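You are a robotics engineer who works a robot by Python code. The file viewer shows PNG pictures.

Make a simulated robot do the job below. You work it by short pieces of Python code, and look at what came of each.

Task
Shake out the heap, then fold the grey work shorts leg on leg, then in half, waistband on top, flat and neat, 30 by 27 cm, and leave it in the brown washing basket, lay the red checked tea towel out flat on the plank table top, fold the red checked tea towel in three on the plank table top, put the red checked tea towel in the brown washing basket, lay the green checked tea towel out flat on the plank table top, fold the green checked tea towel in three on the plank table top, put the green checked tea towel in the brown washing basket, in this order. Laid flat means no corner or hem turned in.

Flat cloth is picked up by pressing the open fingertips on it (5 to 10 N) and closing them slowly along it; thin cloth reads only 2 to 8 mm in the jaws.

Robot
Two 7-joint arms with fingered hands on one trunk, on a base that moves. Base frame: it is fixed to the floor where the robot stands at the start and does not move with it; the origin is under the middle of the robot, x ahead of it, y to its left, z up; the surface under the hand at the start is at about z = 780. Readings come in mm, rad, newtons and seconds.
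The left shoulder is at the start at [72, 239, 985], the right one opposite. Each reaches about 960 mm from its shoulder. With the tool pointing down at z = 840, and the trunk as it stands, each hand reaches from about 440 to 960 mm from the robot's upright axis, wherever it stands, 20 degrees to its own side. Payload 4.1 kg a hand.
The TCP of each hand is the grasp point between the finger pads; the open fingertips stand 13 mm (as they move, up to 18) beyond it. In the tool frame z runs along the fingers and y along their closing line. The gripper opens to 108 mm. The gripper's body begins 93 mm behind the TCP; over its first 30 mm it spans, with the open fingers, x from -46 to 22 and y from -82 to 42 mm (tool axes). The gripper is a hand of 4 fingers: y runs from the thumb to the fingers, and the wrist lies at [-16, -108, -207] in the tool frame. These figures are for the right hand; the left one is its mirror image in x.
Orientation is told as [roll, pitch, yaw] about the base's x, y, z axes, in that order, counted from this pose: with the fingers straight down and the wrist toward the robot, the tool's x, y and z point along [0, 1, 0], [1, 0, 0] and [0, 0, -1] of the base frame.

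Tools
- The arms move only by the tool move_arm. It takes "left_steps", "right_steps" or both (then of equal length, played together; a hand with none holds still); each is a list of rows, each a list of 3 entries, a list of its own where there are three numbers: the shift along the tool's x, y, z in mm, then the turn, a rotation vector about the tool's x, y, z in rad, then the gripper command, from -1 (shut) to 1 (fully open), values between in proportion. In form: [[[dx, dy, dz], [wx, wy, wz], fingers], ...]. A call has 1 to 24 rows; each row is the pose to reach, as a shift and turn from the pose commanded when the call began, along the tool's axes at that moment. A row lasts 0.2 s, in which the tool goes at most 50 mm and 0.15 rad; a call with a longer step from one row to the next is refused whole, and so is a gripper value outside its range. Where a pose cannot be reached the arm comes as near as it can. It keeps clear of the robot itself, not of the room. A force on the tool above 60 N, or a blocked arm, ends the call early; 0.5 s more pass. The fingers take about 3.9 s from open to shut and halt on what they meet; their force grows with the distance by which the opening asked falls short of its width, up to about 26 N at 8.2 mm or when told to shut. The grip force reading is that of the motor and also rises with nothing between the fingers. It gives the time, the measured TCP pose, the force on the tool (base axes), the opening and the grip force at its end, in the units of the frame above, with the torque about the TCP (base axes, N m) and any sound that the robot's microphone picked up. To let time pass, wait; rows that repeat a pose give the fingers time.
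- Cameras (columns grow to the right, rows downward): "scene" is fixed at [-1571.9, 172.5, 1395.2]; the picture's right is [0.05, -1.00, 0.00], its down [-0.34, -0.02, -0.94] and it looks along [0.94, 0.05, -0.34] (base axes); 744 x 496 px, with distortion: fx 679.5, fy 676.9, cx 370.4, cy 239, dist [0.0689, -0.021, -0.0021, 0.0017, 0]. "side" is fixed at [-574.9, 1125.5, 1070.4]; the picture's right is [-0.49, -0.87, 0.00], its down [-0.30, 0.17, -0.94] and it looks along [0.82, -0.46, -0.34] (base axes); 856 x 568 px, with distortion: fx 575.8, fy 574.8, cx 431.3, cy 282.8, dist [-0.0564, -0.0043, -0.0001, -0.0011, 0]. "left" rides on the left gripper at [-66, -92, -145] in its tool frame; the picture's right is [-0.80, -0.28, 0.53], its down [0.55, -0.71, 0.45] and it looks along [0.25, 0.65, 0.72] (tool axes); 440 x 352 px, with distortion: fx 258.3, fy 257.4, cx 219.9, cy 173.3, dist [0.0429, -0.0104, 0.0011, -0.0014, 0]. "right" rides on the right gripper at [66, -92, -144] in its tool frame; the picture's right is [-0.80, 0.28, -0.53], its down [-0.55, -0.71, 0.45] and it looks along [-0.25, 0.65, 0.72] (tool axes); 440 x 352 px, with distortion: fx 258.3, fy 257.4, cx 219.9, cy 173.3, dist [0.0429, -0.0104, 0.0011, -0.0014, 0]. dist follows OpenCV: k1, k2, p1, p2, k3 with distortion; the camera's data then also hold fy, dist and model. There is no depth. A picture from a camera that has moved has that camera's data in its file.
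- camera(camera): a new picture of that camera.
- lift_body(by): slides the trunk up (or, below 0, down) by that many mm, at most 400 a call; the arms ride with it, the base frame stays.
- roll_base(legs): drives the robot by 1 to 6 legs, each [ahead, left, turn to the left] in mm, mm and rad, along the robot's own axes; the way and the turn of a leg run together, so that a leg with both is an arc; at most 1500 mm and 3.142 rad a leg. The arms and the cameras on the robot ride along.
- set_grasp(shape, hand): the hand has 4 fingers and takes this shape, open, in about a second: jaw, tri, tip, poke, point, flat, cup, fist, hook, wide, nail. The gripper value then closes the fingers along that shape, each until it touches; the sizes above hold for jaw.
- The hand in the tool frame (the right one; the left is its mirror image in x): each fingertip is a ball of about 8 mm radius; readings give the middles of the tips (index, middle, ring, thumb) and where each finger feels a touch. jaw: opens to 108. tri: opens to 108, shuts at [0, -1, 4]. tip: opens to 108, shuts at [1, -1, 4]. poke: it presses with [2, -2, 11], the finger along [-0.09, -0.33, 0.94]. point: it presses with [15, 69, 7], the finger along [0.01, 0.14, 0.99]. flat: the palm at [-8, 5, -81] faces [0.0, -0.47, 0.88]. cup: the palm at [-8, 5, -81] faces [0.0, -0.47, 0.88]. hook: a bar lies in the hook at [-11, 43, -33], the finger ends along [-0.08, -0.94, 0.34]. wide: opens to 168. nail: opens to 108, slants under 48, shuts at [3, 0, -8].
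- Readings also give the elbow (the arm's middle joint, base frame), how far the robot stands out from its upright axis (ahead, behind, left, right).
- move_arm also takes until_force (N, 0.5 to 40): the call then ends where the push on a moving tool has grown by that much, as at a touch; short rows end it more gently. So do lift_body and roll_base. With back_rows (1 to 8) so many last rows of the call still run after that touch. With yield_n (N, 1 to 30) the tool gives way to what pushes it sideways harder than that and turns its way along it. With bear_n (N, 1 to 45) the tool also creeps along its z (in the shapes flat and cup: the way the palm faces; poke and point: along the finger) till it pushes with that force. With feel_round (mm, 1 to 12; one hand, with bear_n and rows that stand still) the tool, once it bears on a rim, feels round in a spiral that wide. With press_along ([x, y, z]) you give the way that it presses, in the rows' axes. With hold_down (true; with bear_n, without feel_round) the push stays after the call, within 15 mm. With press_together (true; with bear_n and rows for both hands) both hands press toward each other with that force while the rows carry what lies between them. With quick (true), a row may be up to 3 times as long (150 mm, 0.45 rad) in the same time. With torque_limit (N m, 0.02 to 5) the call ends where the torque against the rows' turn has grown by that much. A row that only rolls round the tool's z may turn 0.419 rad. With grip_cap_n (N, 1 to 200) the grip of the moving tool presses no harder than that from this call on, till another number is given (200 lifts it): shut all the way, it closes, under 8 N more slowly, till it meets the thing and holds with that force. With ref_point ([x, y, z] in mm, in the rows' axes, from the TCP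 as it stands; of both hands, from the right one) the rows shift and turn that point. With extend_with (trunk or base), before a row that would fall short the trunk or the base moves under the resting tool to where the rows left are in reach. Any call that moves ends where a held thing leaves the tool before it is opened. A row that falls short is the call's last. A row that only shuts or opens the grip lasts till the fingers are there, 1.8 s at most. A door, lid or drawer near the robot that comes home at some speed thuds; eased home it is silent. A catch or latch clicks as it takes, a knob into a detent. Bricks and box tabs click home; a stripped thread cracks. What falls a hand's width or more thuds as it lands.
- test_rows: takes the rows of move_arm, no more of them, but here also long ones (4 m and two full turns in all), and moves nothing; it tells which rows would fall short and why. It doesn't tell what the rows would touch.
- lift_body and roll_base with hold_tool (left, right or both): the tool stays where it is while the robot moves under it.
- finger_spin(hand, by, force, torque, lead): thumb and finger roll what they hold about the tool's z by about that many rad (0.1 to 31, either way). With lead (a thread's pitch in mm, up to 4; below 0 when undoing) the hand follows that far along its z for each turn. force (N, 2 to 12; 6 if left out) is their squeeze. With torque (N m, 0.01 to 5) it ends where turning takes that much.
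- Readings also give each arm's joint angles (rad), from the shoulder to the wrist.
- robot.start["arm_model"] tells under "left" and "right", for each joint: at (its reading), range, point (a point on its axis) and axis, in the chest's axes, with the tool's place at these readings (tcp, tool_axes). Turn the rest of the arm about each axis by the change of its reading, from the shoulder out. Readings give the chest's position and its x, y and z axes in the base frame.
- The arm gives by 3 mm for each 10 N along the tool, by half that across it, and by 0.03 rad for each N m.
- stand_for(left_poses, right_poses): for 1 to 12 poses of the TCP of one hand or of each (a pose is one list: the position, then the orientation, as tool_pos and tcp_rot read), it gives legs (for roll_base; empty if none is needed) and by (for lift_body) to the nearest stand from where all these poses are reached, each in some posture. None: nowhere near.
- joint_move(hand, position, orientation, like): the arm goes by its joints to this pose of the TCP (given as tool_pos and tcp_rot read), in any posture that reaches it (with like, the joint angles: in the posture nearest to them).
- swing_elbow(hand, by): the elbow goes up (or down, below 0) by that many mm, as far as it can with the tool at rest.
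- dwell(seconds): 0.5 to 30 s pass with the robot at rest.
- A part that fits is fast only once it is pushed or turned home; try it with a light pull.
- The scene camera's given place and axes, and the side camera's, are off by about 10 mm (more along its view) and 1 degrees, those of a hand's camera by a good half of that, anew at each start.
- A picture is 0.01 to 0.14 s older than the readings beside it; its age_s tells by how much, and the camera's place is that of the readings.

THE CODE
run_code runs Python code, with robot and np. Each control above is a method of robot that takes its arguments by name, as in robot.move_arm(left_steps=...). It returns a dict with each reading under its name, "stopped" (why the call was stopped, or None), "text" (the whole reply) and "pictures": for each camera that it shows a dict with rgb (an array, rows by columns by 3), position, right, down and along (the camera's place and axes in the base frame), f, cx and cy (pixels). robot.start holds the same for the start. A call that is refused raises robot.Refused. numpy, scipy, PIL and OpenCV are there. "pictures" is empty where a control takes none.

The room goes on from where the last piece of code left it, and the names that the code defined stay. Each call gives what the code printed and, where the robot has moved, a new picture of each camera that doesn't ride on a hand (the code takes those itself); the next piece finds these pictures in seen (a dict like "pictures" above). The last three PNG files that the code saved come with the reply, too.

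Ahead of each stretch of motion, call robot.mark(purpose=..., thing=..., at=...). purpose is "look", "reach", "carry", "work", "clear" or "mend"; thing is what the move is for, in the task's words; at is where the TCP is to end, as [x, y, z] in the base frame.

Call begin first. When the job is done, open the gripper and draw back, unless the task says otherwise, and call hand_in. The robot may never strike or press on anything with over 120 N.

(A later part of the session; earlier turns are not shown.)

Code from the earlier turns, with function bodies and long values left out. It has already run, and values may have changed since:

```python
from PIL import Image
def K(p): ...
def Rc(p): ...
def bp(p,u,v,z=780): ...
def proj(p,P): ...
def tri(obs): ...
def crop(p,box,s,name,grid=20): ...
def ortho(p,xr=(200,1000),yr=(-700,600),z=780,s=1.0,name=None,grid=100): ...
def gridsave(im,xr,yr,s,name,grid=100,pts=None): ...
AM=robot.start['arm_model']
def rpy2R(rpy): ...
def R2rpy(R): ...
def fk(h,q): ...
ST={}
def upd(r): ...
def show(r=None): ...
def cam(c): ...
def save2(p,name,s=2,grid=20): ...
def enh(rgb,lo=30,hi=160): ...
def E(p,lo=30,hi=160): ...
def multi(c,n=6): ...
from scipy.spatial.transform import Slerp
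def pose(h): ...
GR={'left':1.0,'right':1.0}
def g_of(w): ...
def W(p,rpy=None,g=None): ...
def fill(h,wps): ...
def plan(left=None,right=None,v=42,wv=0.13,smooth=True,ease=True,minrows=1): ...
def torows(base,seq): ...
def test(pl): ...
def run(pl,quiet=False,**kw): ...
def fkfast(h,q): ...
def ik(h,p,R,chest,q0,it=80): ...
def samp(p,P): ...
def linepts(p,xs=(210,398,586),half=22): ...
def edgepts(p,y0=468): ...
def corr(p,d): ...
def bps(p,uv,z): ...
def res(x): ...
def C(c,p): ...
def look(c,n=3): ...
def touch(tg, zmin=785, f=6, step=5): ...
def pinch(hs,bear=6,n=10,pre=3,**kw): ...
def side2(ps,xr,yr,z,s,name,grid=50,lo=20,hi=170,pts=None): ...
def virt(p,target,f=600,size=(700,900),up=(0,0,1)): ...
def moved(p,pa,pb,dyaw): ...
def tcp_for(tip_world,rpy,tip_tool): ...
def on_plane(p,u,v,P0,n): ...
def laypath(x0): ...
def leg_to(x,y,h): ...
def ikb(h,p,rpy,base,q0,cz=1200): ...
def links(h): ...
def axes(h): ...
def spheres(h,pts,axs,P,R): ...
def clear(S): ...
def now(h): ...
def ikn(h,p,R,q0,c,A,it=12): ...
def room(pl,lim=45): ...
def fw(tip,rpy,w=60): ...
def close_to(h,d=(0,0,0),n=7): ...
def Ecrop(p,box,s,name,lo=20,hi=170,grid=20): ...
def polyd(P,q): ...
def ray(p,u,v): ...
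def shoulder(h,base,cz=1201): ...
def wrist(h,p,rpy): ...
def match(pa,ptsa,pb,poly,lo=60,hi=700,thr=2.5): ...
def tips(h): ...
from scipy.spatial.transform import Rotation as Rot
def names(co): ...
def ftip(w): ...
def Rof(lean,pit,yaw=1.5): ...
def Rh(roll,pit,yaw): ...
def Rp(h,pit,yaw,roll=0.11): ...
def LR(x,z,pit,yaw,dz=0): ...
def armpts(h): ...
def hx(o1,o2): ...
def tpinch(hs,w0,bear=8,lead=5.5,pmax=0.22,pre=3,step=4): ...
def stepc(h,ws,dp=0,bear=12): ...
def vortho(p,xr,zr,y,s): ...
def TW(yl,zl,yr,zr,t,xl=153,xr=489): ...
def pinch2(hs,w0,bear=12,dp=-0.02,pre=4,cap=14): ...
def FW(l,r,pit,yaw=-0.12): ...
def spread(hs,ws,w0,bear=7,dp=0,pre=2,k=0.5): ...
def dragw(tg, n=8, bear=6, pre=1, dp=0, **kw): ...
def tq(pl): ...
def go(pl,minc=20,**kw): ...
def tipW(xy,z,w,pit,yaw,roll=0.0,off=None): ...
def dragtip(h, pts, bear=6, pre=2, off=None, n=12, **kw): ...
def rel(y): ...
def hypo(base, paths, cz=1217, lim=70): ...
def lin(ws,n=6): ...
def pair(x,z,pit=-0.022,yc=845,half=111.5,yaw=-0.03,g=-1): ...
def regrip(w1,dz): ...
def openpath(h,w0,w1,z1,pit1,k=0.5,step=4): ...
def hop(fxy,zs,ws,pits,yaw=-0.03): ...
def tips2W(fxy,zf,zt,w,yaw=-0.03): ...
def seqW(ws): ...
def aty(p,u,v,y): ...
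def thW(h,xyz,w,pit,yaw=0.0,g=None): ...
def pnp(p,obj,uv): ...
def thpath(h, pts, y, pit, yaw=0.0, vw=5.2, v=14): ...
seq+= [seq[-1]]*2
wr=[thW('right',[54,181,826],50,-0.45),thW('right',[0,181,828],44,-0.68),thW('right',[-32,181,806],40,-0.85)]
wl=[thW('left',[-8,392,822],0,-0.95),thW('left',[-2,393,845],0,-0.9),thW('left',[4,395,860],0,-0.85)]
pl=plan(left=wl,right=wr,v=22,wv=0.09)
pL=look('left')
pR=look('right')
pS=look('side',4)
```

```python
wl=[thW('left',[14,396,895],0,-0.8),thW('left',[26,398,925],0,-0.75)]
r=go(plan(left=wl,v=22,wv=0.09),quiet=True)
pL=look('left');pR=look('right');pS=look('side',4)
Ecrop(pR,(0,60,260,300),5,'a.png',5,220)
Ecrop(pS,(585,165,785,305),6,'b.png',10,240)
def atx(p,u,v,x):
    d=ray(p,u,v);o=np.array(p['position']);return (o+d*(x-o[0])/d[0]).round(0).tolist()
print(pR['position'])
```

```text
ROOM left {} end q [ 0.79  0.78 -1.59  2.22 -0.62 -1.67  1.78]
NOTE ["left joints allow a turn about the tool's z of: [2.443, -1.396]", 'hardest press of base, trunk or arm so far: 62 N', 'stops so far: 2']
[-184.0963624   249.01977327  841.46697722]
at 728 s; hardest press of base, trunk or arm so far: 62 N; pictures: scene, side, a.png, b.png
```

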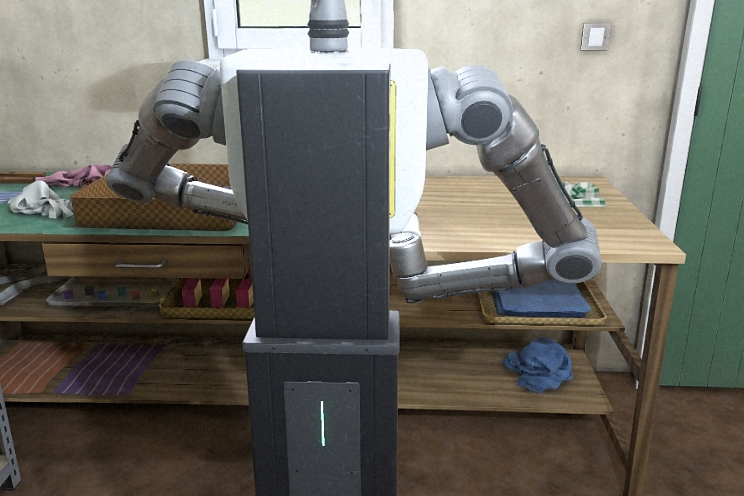

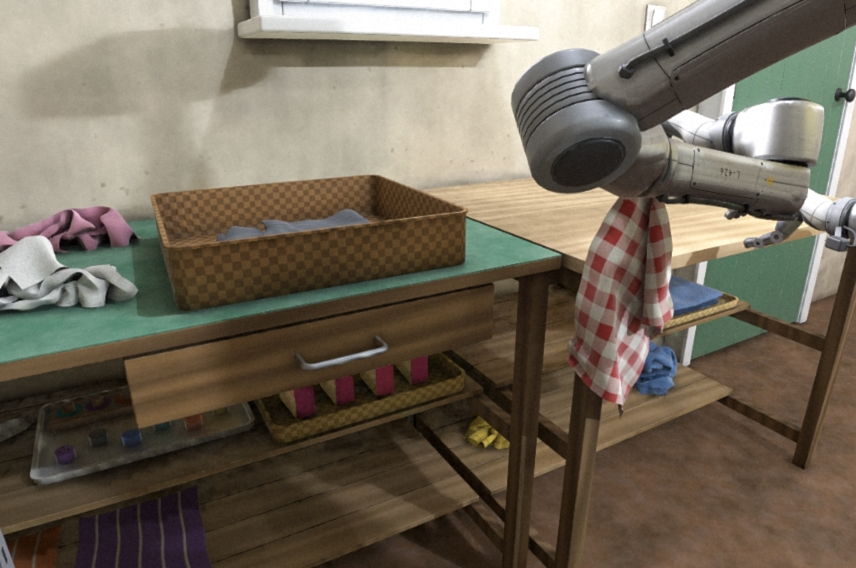

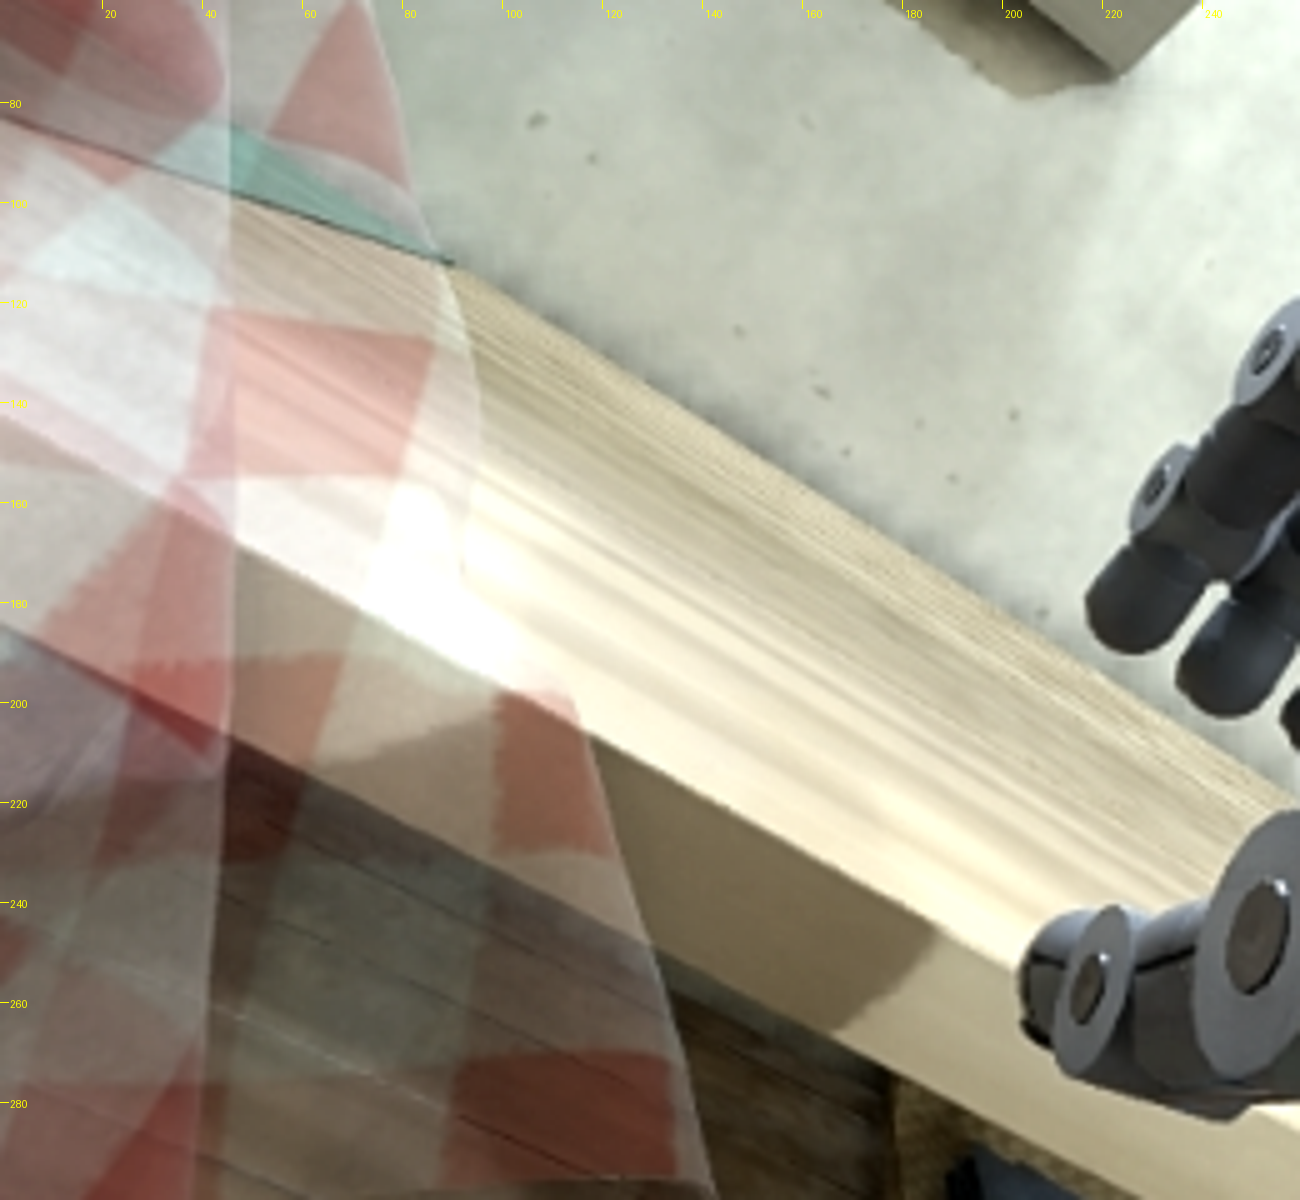

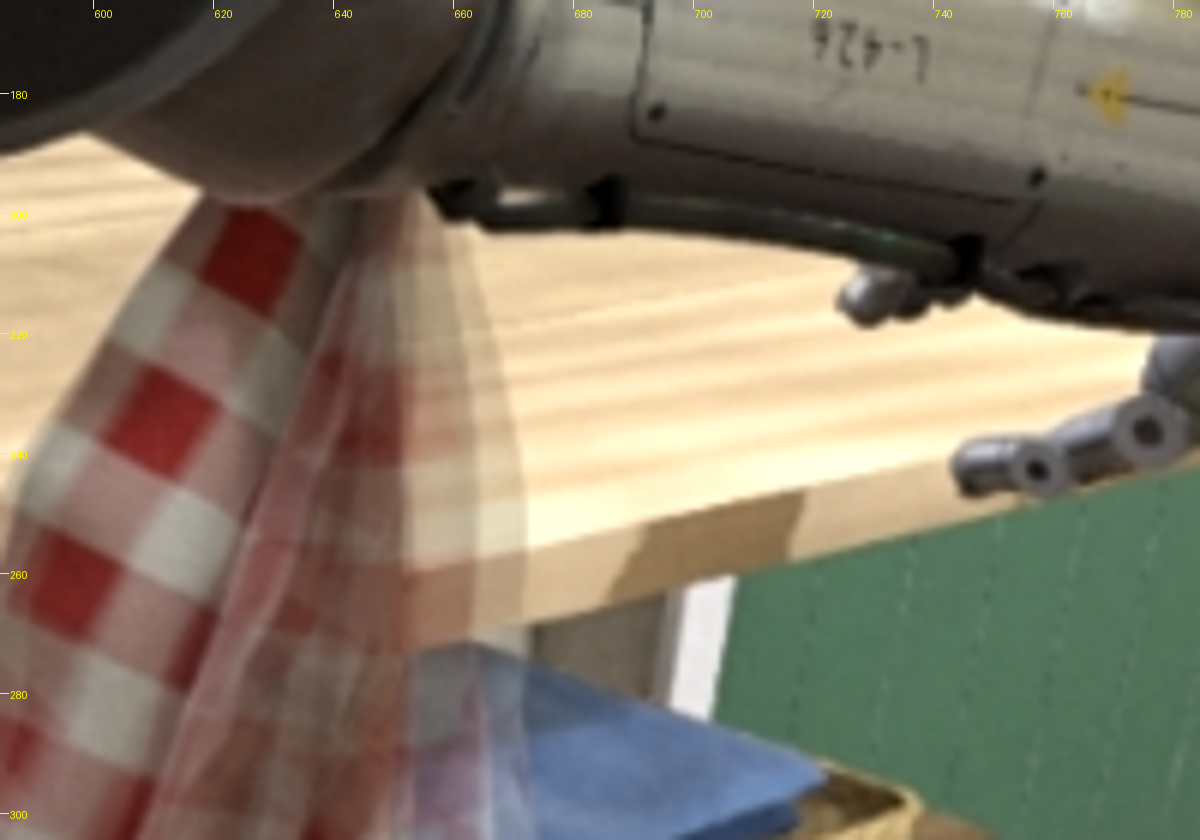

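```python
upd(robot.dwell(seconds=4));show()
pL=look('left',1);pR=look('right',1);pS=look('side',2)
Image.fromarray(np.hstack([np.array(Image.fromarray(E(p,5,200)['rgb'].astype(np.uint8)).resize((880,704),Image.LANCZOS)) for p in (pL,pR)])).save('a.png')
Ecrop(pS,(560,165,760,445),4,'b.png',5,200)
```

```text
t 733.8 stopped None base [-519.6, 297.0, -0.008] chest [-513.5, 296.7, 1219.5]
  left [30.4, 399.0, 932.7] [0.0, -0.75, 0.0] F [0.4, -1.1, -1.0] w 0.0 gf 13.6 elb [-179.0, 749.0, 1031.0] q [0.79, 0.78, -1.59, 2.23, -0.63, -1.68, 1.78]
  right [-15.1, 182.6, 822.8] [0.007, -0.859, -0.009] F [1.2, 1.3, -1.9] w 40.0 gf 0.1 elb [-323.0, -153.0, 922.0] q [0.3, 0.68, -1.36, 1.93, -1.12, -1.37, 1.81]
at 734 s; hardest press of base, trunk or arm so far: 62 N; pictures: scene, side, a.png, b.png
```

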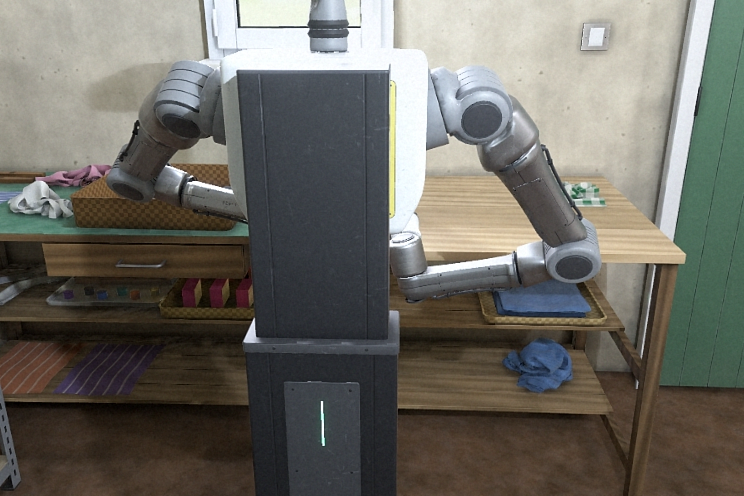

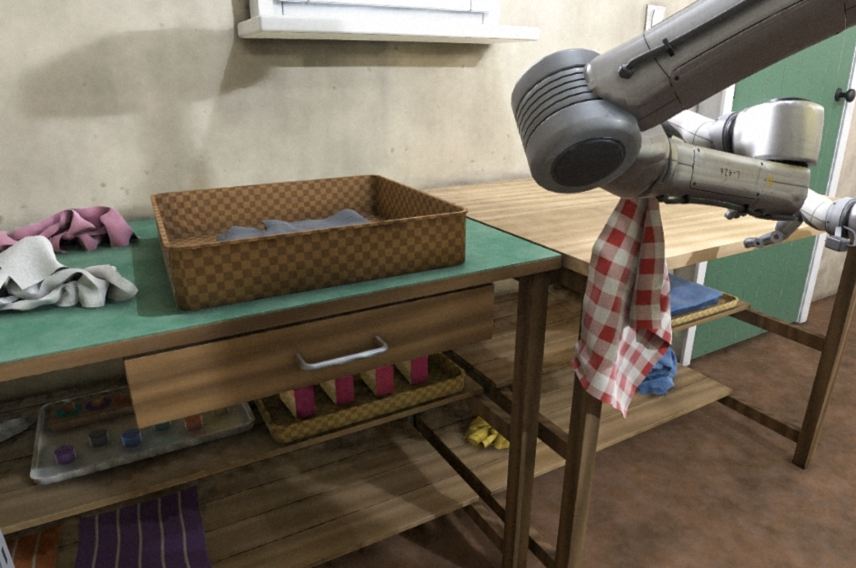

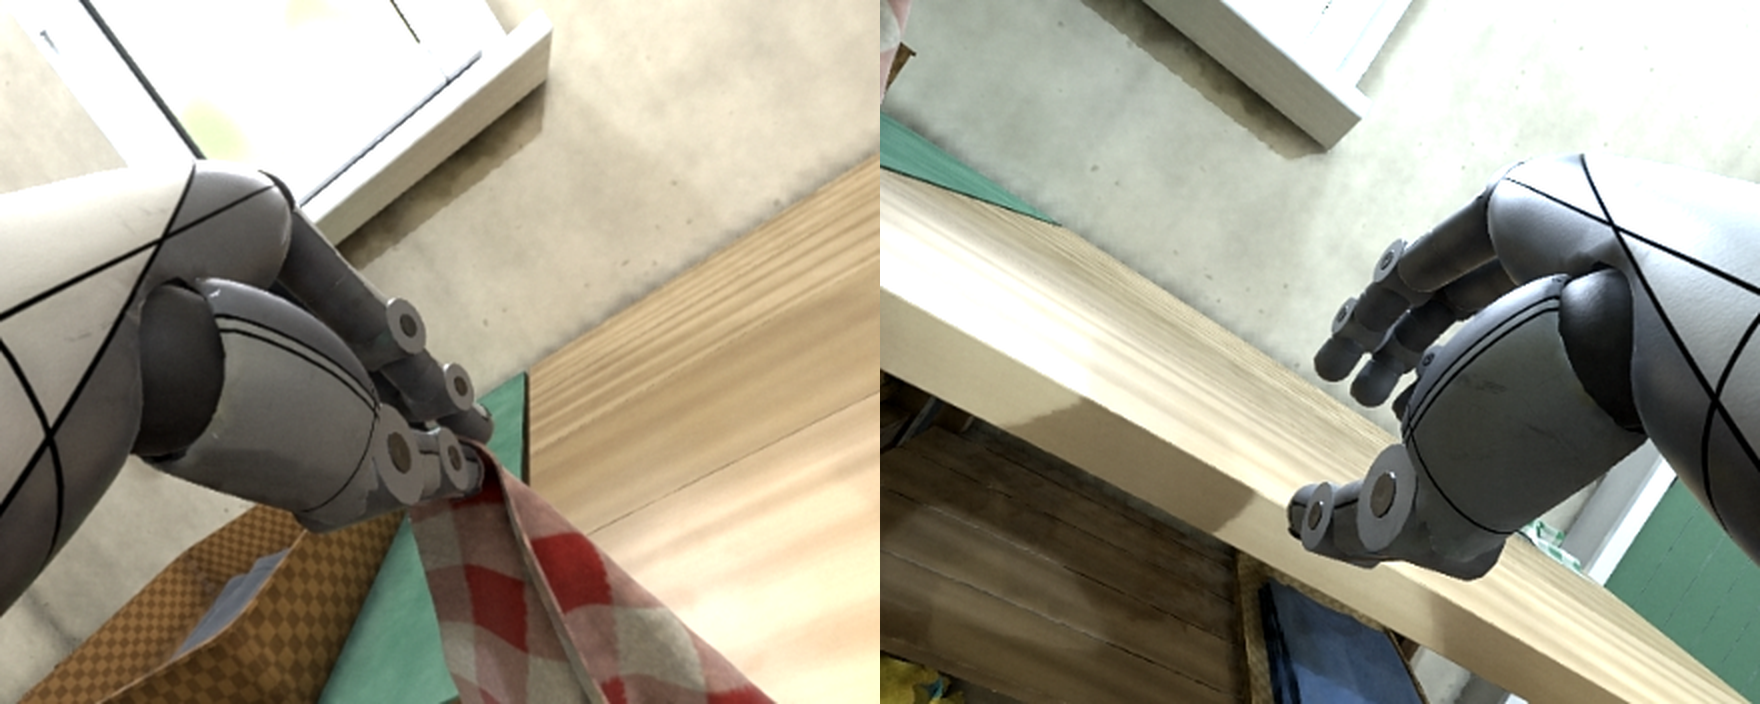

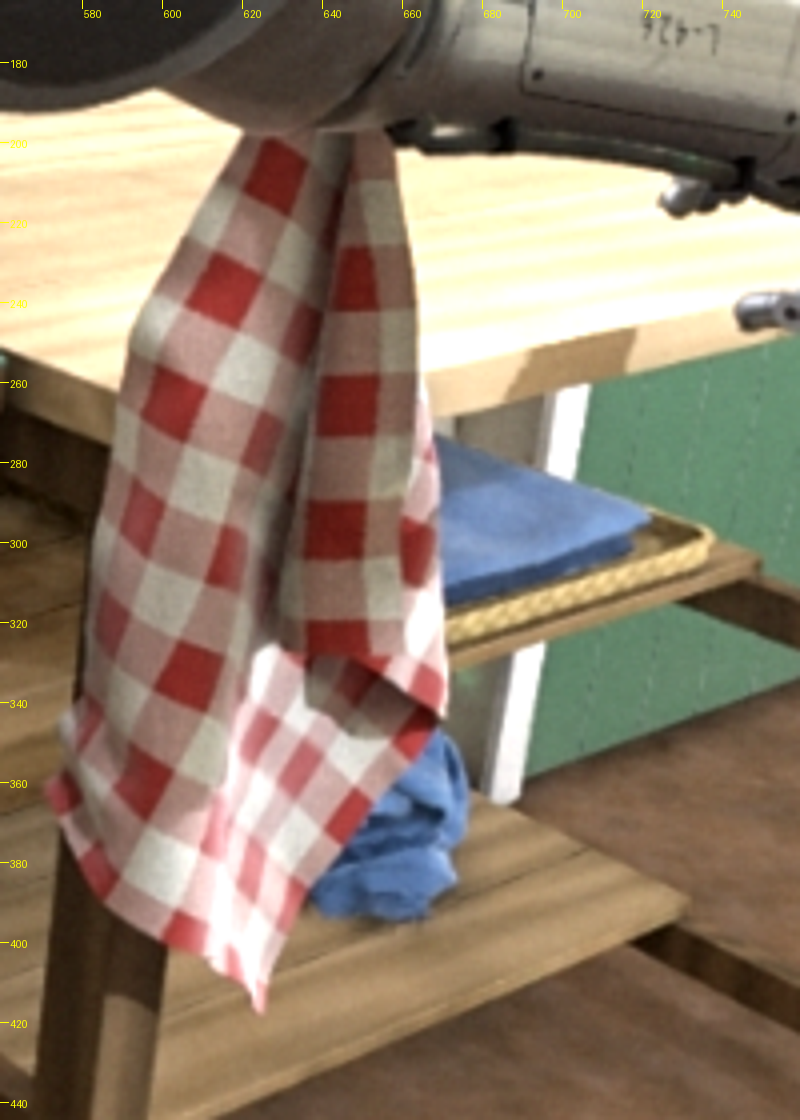

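```python
def planehit(p1,uvs,p2,u,v):
    n=np.cross(ray(p1,*uvs[0]),ray(p1,*uvs[1]));d=ray(p2,u,v);o=np.array(p2['position'])
    return o+d*np.dot(np.array(p1['position'])-o,n)/np.dot(d,n)
for u,v in [(657,200),(662,245),(661,285),(659,329)]:
    X=planehit(pL,[(252,236),(300,351)],pS,u+4.2,v+2.5);print(X.round(0),np.linalg.norm(X-tips('left')[3]).round(0))
def Rshake(a,tilt=0.0):
    z=np.array([np.cos(a)*np.cos(tilt),np.sin(a)*np.cos(tilt),-np.sin(tilt)]);y=np.array([np.sin(a),-np.cos(a),0]);return np.c_[np.cross(y,z),y,z]
print(Rshake(0.5).round(2))
print(ST['stands out'] if 'stands out' in ST else [k for k in ST.keys()])
print(AM['right'] if 'right' in AM else '')
```

```text
[  9. 387. 887.] 43.0
[-18. 396. 822.] 112.0
[-34. 405. 763.] 172.0
[-50. 416. 698.] 240.0
[[ 0.    0.48  0.88]
 [ 0.   -0.88  0.48]
 [ 1.    0.   -0.  ]]
[570.0, 290.0, 530.0, 520.0]
{'at': [1.94726, 0.71227, -1.04615, 1.55299, -1.74219, 1.74934, -1.90834], 'range': [[-1.15192, 2.96706], [-0.40143, 2.56563], [-2.56563, 2.56563], [0.03491, 2.51327], [-2.86234, 2.86234], [-2.00713, 2.00713], [-3.00197, 3.00197]], 'point': [[66.8, -167.6, 0.2], [87.0, -232.4, 28.5], [184.7, -265.0, 79.4], [417.0, -311.8, 208.5], [459.8, -223.3, 258.4], [445.2, 6.6, 298.1], [478.6, 6.7, 254.4]], 'axis': [[-0.0009, -0.9559, 0.2937], [0.3705, -0.2731, -0.8878], [0.8506, -0.2841, 0.4424], [-0.5075, -0.2239, 0.832], [0.1525, 0.9271, 0.3425], [-0.749, 0.3345, -0.5719], [0.6075, 0.002, -0.7944]], 'slides': [False, False, False, False, False, False, False], 'tcp': [555.0, 23.4, 91.9], 'tool_axes': [[0.0016, 1.0, 0.0038], [1.0, -0.0017, 0.0071], [0.0071, 0.0038, -1.0]]}
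at 734 s; hardest press of base, trunk or arm so far: 62 N; pictures: none, as the robot has not moved
```

```python
for c,a,tl in [((-50,416,698),0.55,0.0),((-50,416,698),0.55,-0.25),((-50,416,698),0.7,0.3),((-20,330,880),0.55,0.0),((20,300,1000),0.55,0.0),((20,300,1000),0.55,-0.25)]:
    R_=Rshake(a,tl);G=np.array(c)+R_@np.array([22,0,16.]);P0=G-R_[:,2]*60
    pl=plan(right=[W(P0,R_,g_of(40)),W(G,R_,g_of(40))],v=35,wv=0.13)
    print(c,a,tl,len(pl['right']),tq(pl),room(pl))
```

```text
ROOM right {} end q [ 0.17 -0.08 -1.23  0.9  -1.57 -1.34  3.  ]
(-50, 416, 698) 0.55 0.0 15 (False, 'TEST 15 rows: right hand would fall short: row 9, 10, 11, 12, 13, 14, 15 (row 9: joint 7 at its end (1 is at the shoulder); short by 4.0 mm and 0.017 rad; another posture of the arm reaches the last pose; with extend_with the robot looks for a place from which') 115
ROOM right {} end q [ 0.26 -0.11 -1.37  0.67 -1.57 -1.54  3.  ]
(-50, 416, 698) 0.55 -0.25 17 (False, 'TEST 17 rows: right hand would fall short: row 9, 10, 11, 12, 13, 14, 15, 16, 17 (row 9: joint 7 at its end (1 is at the shoulder); short by 10.0 mm and 0.07 rad; the last pose is in reach with the trunk moved by -50.0 mm; with extend_with the robot looks for ') 114
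ROOM right {} end q [ 0.02 -0.06 -1.03  1.17 -1.53 -0.97  3.  ]
(-50, 416, 698) 0.7 0.3 14 (False, 'TEST 14 rows: right hand would fall short: row 12, 13, 14 (row 12: joint 7 at its end (1 is at the shoulder); short by 23.0 mm and 0.105 rad; another posture of the arm reaches the last pose; with extend_with the robot looks for a place from which the rows are') 104
ROOM right {} end q [ 0.04  0.1  -1.    1.68 -1.46 -1.12  3.  ]
(-20, 330, 880) 0.55 0.0 15 (False, 'TEST 15 rows: right hand would fall short: row 13, 14, 15 (row 13: joint 7 at its end (1 is at the shoulder); short by 14.0 mm and 0.087 rad; another posture of the arm reaches the last pose; with extend_with the robot looks for a place from which the rows are') 119
ROOM right {} end q [ 0.31  0.2  -1.05  1.97 -1.11 -1.37  2.8 ]
(20, 300, 1000) 0.55 0.0 15 (False, 'TEST 15 rows: right hand would fall short: row 15 (row 15: the arm would meet the other arm; short by 8.0 mm and 0.0 rad; the last pose is in reach with the trunk moved by -100.0 mm; with extend_with the robot looks for a place from which the rows are in reach') 121
ROOM right {} end q [ 0.11  0.09 -0.86  1.83 -1.5  -1.01  3.  ]
(20, 300, 1000) 0.55 -0.25 17 (False, 'TEST 17 rows: right hand would fall short: row 14, 15, 16, 17 (row 14: joint 7 at its end (1 is at the shoulder); short by 12.0 mm and 0.105 rad; the last pose is in reach with the trunk moved by 50.0 mm; with extend_with the robot looks for a place from which') 120
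at 734 s; hardest press of base, trunk or arm so far: 62 N; pictures: scene, side
```

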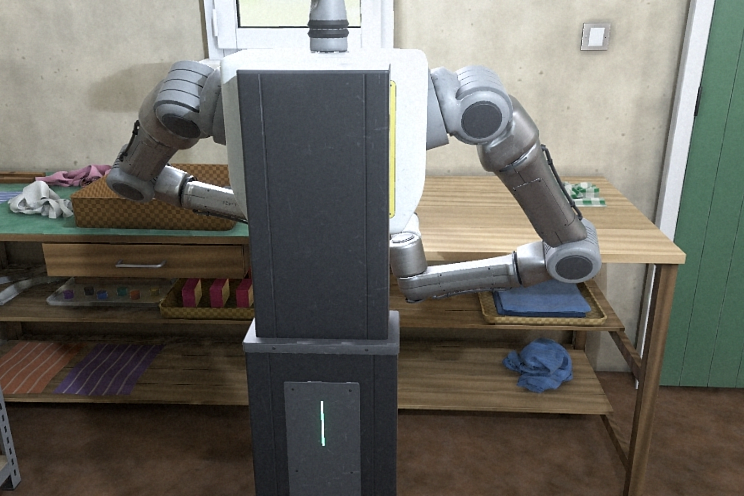

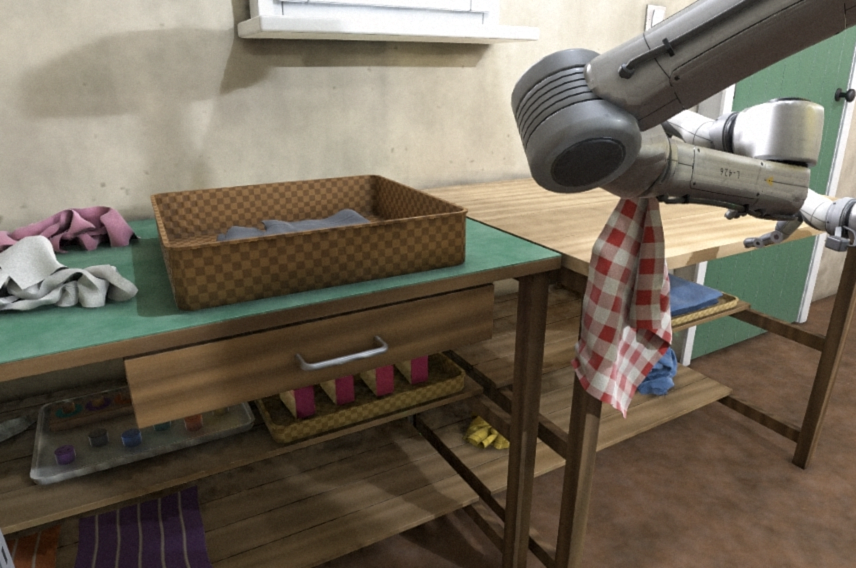

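```python
R_=Rshake(0.7,0.15);G=np.array([50,315,1000.]);P0=G-R_[:,2]*105
pr,Rr=pose('right');sl=Slerp([0,1],Rot.from_matrix([Rr,R_]))
wl=[W([32,385,1040],[0,-0.75,0],-1),W([45,350,1170],[0,-0.75,0],-1),W([110,305,1245],[0,-0.75,0],-1)]
wr=[W([-30,185,860],sl(0.3).as_matrix(),g_of(40)),W([-35,205,940],sl(0.7).as_matrix(),g_of(40)),W(P0,R_,g_of(40))]
pl=plan(left=wl,right=wr,v=22,wv=0.11)
print(P0,len(pl['left']),tq(pl),room(pl))
wr2=wr+[W(G+R_@np.array([22,0,16.]),R_,g_of(30))];pl2=plan(left=wl+[wl[-1]],right=wr2,v=35,wv=0.14);print(tq(pl2),room(pl2))
```

```text
ROOM left {} end q [ 1.35  0.6  -1.07  2.23  0.13 -1.89  1.43]
ROOM right {} end q [ 0.19  0.44 -1.09  2.31 -0.94 -1.35  2.61]
[ -29.40665257  248.11669921 1015.69100391] 18 (True, 'TEST 18 rows: every row is in reach') 119
ROOM left {} end q [ 1.35  0.6  -1.07  2.23  0.13 -1.89  1.43]
ROOM right {} end q [ 0.41  0.25 -1.02  2.01 -0.83 -1.33  2.63]
(True, 'TEST 16 rows: every row is in reach') 121
at 734 s; hardest press of base, trunk or arm so far: 62 N; pictures: scene, side
```

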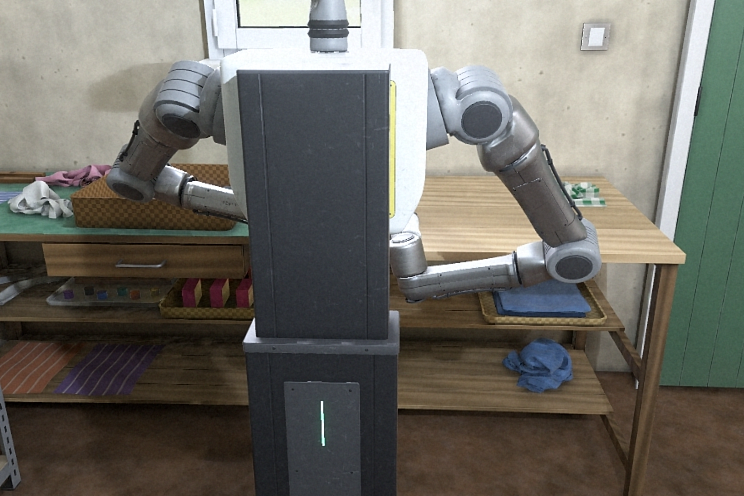

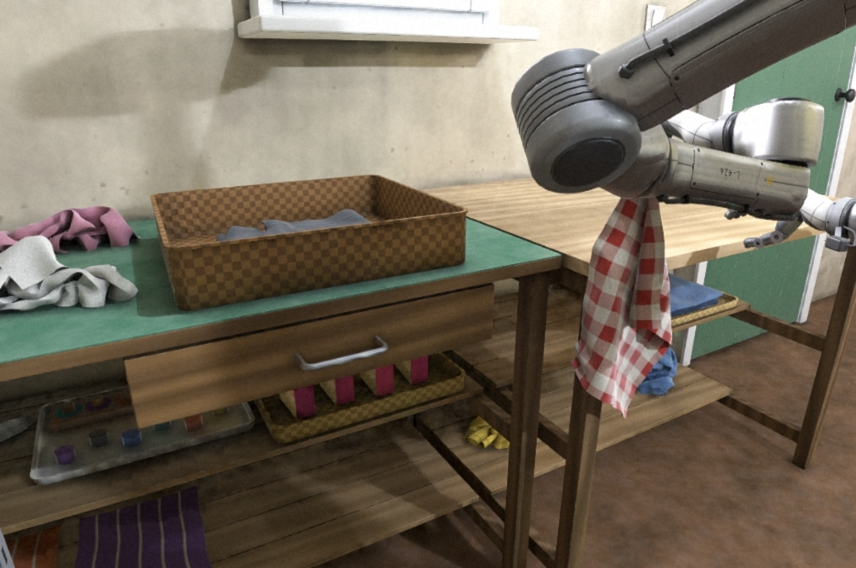

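```python
R_=Rshake(0.7,0.15);G=np.array([50,315,970.]);P0=G-R_[:,2]*105
sl=Slerp([0,1],Rot.from_matrix([Rr,R_]))
wl=[W([32,385,1040],[0,-0.75,0],-1),W([48,350,1160],[0,-0.75,0],-1),W([110,305,1212],[0,-0.75,0],-1)]
wr=[W([-30,185,860],sl(0.3).as_matrix(),g_of(40)),W([-35,205,930],sl(0.7).as_matrix(),g_of(40)),W(P0,R_,g_of(40))]
robot.mark(purpose='mend',thing='red checked tea towel',at=P0.round().tolist())
r=go(plan(left=wl,right=wr,v=22,wv=0.11))
def both(name='a.png',lo=5,hi=210,n=1):
    global pL,pR,pS
    pL=look('left',n);pR=look('right',n);pS=look('side',max(n,2))
    Image.fromarray(np.hstack([np.array(Image.fromarray(E(p,lo,hi)['rgb'].astype(np.uint8)).resize((880,704),Image.LANCZOS)) for p in (pL,pR)])).save(name)
both()
Ecrop(pS,(540,0,760,280),4,'b.png',5,220)
```

```text
ROOM left {} end q [ 1.3   0.6  -1.13  2.23  0.06 -1.87  1.46]
ROOM right {} end q [ 0.16  0.47 -1.1   2.24 -0.99 -1.29  2.71]
t 738.3 stopped None base [-519.6, 297.0, -0.008] chest [-513.0, 296.4, 1217.0]
  left [110.2, 304.6, 1211.3] [0.0, -0.75, 0.0] F [1.6, -1.3, -0.8] w 0.0 gf 13.7 elb [-60.0, 637.0, 1181.0] q [1.32, 0.6, -1.13, 2.24, 0.07, -1.88, 1.47]
  right [-29.5, 248.6, 985.3] [1.417, -0.005, -0.871] F [2.4, 3.3, -2.0] w 40.0 gf 0.1 elb [-369.0, -87.0, 870.0] q [0.16, 0.47, -1.1, 2.26, -0.99, -1.3, 2.69]
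NOTE ["left joints allow a turn about the tool's z of: [5.061, -0.175]", "right joints allow a turn about the tool's z of: [1.222, -5.934]", 'hardest press of base, trunk or arm so far: 62 N', 'stops so far: 2']
at 739 s; hardest press of base, trunk or arm so far: 62 N; pictures: scene, side, a.png, b.png
```

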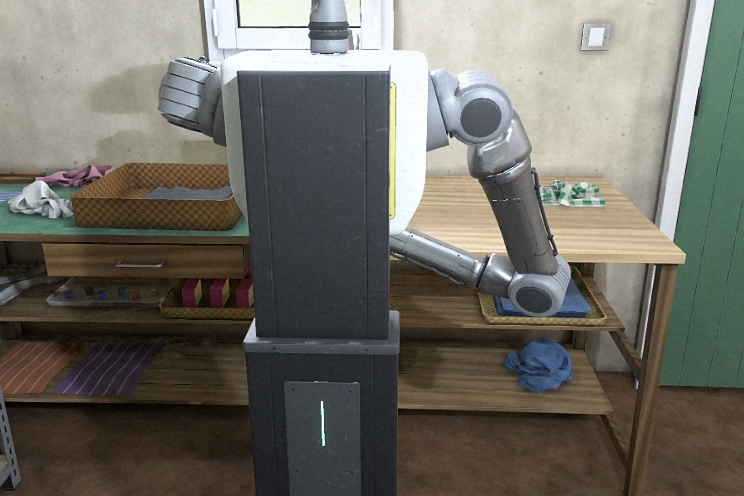

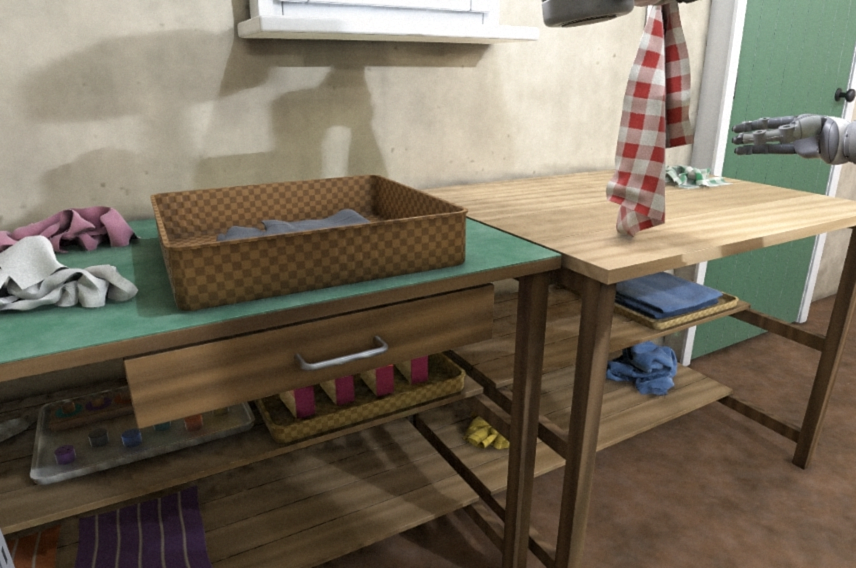

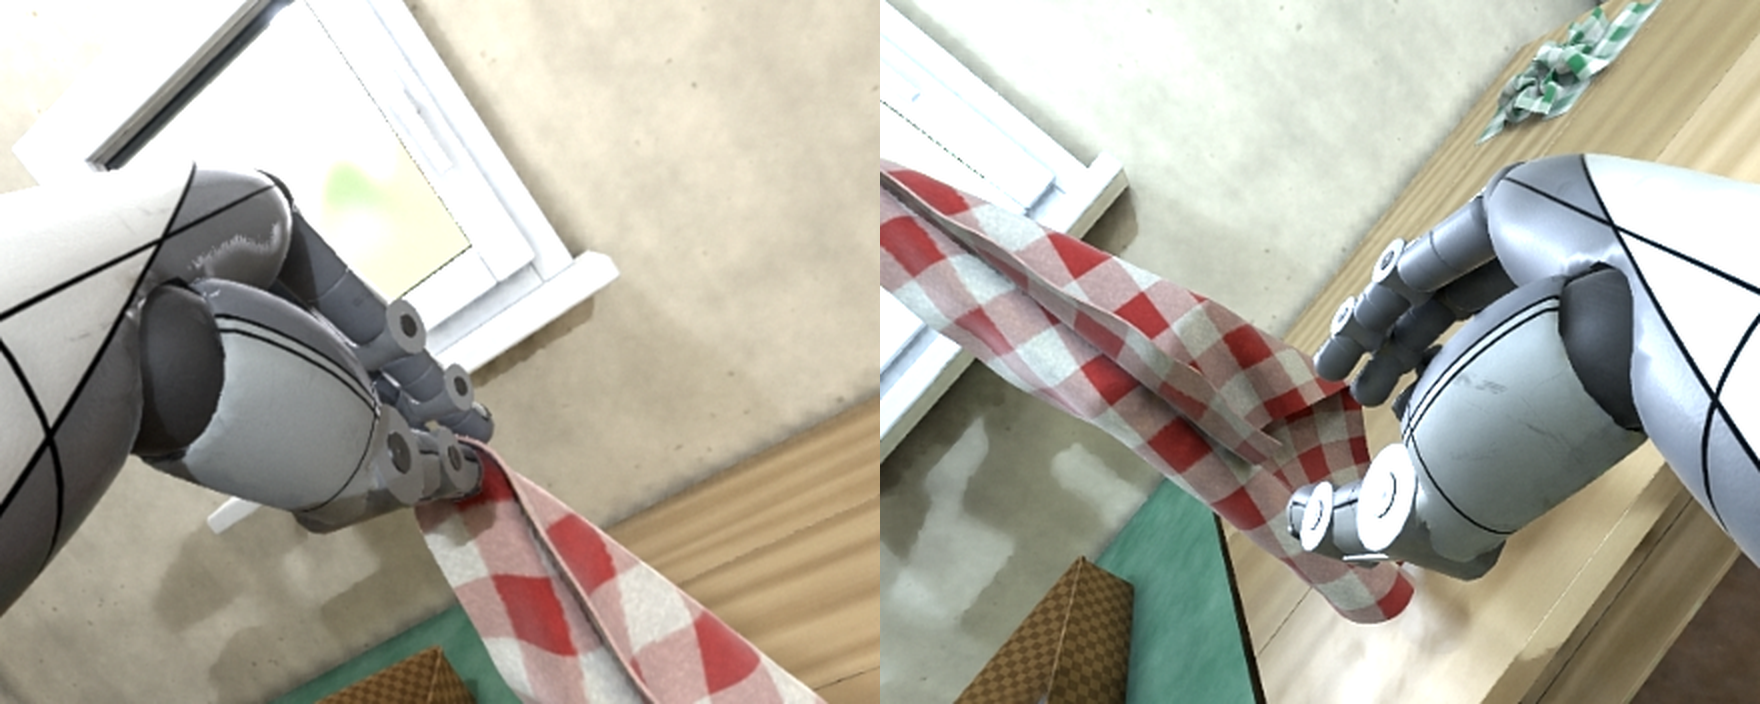

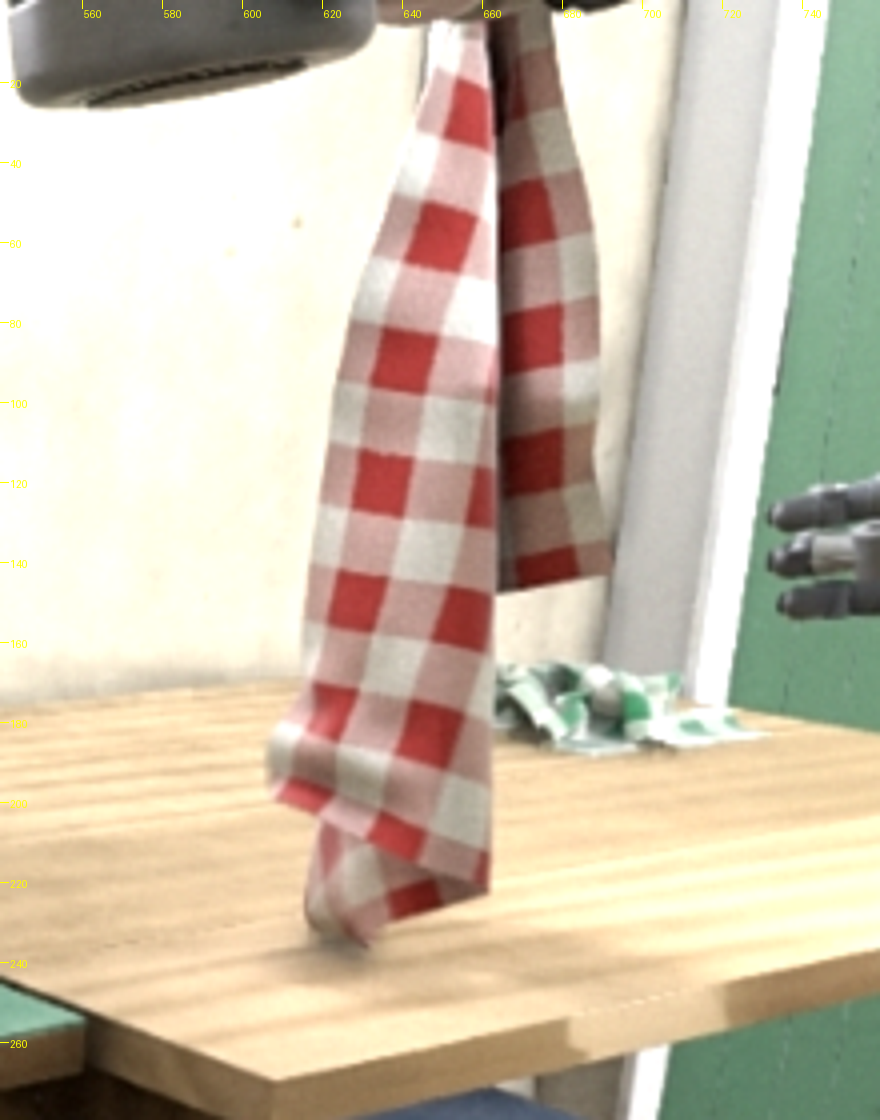

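```python
pR=look('right',3);pS=look('side',4)
Ecrop(pR,(60,110,260,270),6,'a.png',5,170)
Ecrop(pS,(640,60,780,170),8,'b.png',5,200)
print(proj(pS,tips('right')),proj(pR,tips('right')),tips('right'))
```

```text
[[742.31756159 130.23192412]
 [742.60741881 141.97341322]
 [744.23386632 151.77629265]
 [747.95550469 140.03502353]] [[224.87120408 177.70959658]
 [243.72972704 190.85252173]
 [261.13185382 200.23152655]
 [214.38067592 249.79067708]] [[ -6.75249253 230.28342443 992.87257969]
 [ -9.49774127 228.63593727 974.43649021]
 [-13.13726404 225.47073556 958.99319483]
 [-45.03801779 271.84356608 982.86142684]]
at 742 s; hardest press of base, trunk or arm so far: 62 N; pictures: a.png, b.png
```

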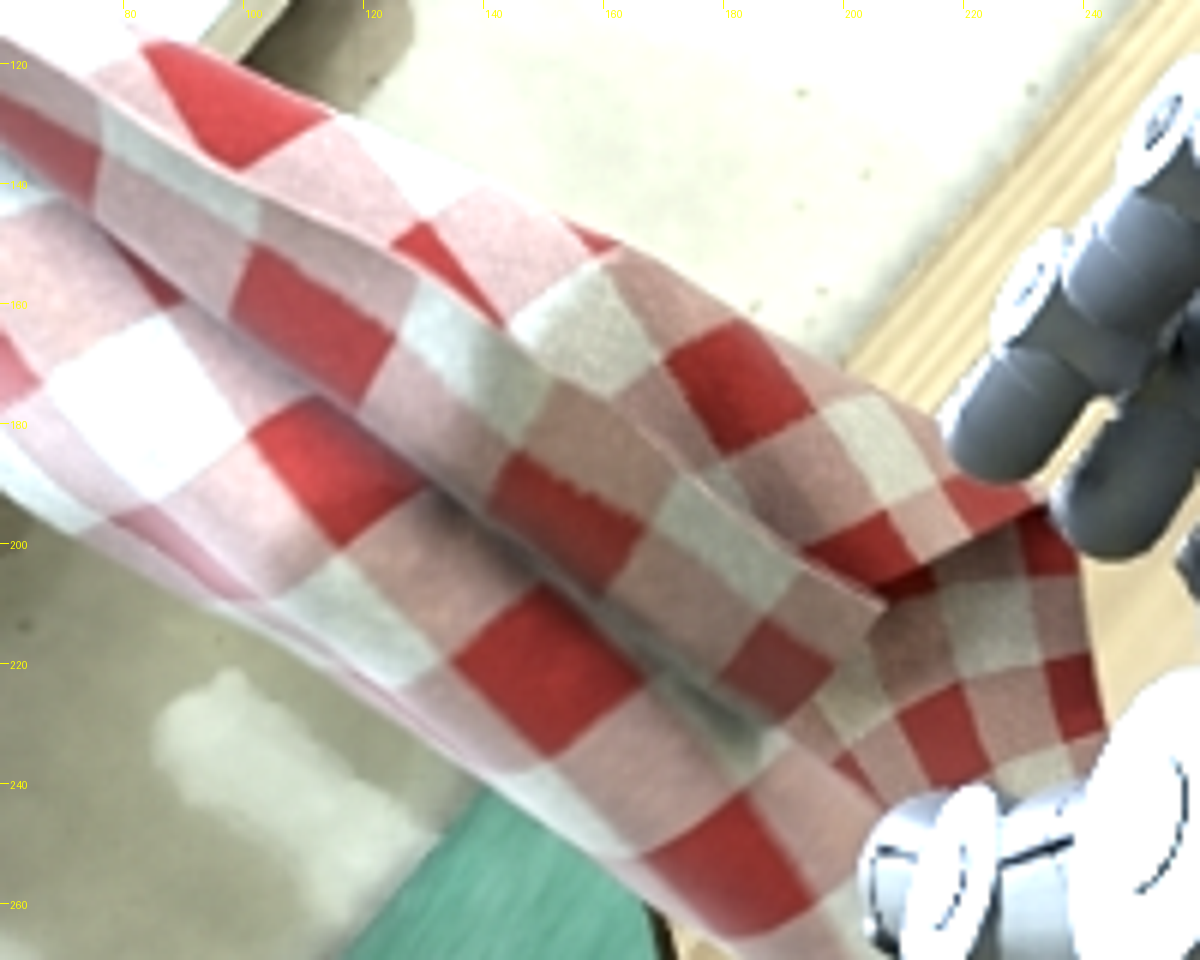

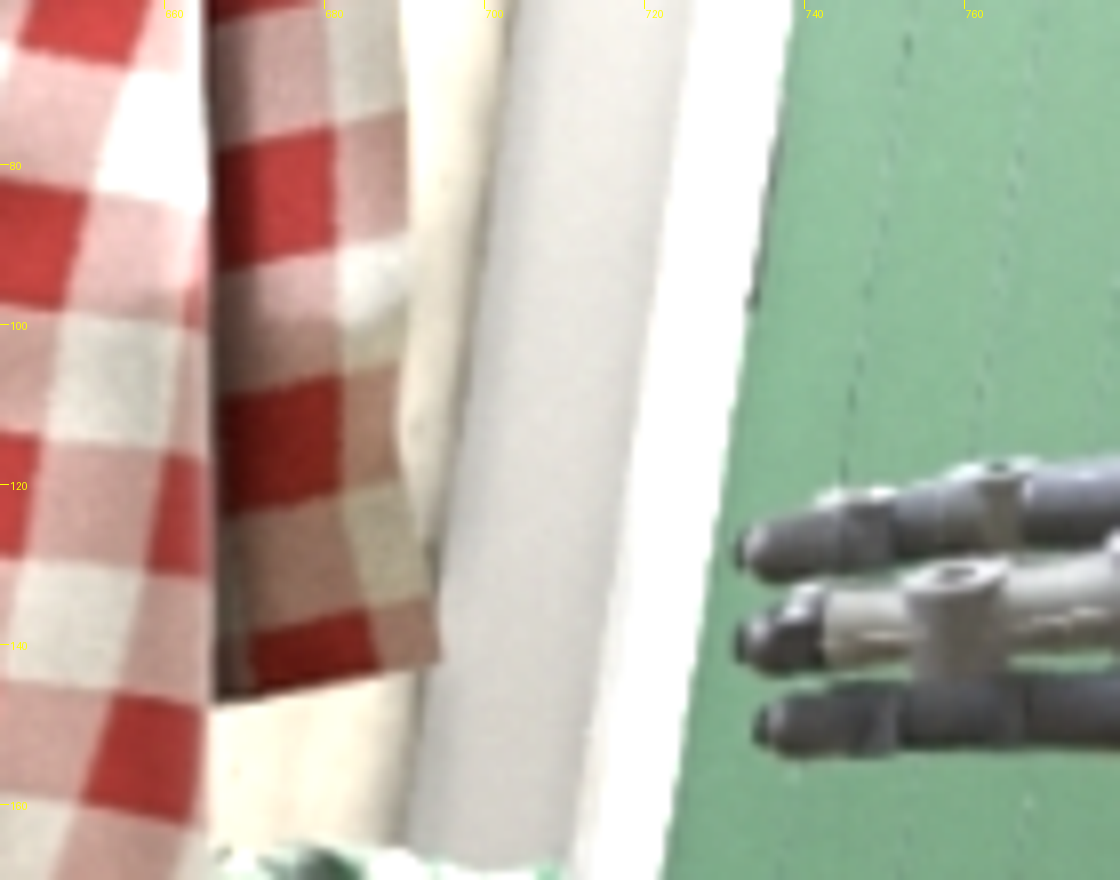

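```python
cs=[((0,0),(694.5,142),(207,210.5)),((15.7,0),(687,143.2),(198.5,220.3)),((40.6,0),(671,146.3),(189,229.5)),((15.7,15.7),(685.5,135.6),(187,212)),((15.7,40.6),(682.3,122),(166.7,196.5)),((0,40.6),(689.7,119.7),(173,188)),((40.6,40.6),(667,125),(159.5,208))]
XS=[]
for m,s,rr in cs:
    X,e=tri([(pS,s[0]+5.8,s[1]+1.9),(pR,*rr)]);XS.append(X);print(m,X.round(0),np.round(e,1))
XS=np.array(XS);A=np.c_[np.ones(len(cs)),[c[0] for c in cs]];co=np.linalg.lstsq(A,XS,rcond=None)[0];print(co.round(2))
print(np.linalg.norm(XS[0]-tips('left')[3]))
```

```text
(0, 0) [ 43. 264. 966.] [1.3 1.3]
(15.7, 0) [ 48. 277. 964.] [1.2 1.2]
(40.6, 0) [ 66. 293. 958.] [1.2 1.2]
(15.7, 15.7) [ 52. 277. 977.] [0.5 0.5]
(15.7, 40.6) [ 62. 278. 999.] [0.6 0.6]
(0, 40.6) [  56.  267. 1002.] [0.2 0.2]
(40.6, 40.6) [ 78. 295. 993.] [0.2 0.2]
[[ 4.0790e+01  2.6481e+02  9.6669e+02]
 [ 5.7000e-01  7.0000e-01 -2.2000e-01]
 [ 3.3000e-01  6.0000e-02  8.7000e-01]]
248.88560277172616
at 742 s; hardest press of base, trunk or arm so far: 62 N; pictures: none, as the robot has not moved
```

```python
R_=Rshake(0.85,0.24);G=np.array([62.5,280.5,984.])-R_@np.array([0,0,4.])
robot.mark(purpose='mend',thing='red checked tea towel',at=G.round().tolist())
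r=go(plan(right=[W(G-R_[:,2]*50,R_,g_of(38)),W(G,R_,g_of(30))],v=18,wv=0.08))
both();Ecrop(pS,(620,60,780,170),8,'b.png',5,200)
```

```text
ROOM right {} end q [ 0.38  0.49 -1.02  2.13 -0.65 -1.17  2.62]
t 743.7 stopped None base [-519.6, 297.0, -0.008] chest [-512.6, 296.3, 1218.2]
  left [110.2, 304.1, 1211.3] [0.0, -0.75, 0.0] F [2.5, -0.5, -0.2] w 0.0 gf 13.6 elb [-60.0, 636.0, 1181.0] q [1.32, 0.6, -1.13, 2.24, 0.06, -1.88, 1.47]
  right [60.1, 277.7, 985.1] [1.333, 0.002, -0.719] F [3.4, 1.8, -2.3] w 28.1 gf 0.0 elb [-283.0, -93.0, 903.0] q [0.38, 0.5, -1.02, 2.13, -0.65, -1.17, 2.64]
NOTE ["right joints allow a turn about the tool's z of: [1.571, -4.887]", 'hardest press of base, trunk or arm so far: 62 N', 'stops so far: 2']
at 744 s; hardest press of base, trunk or arm so far: 62 N; pictures: scene, side, a.png, b.png
```

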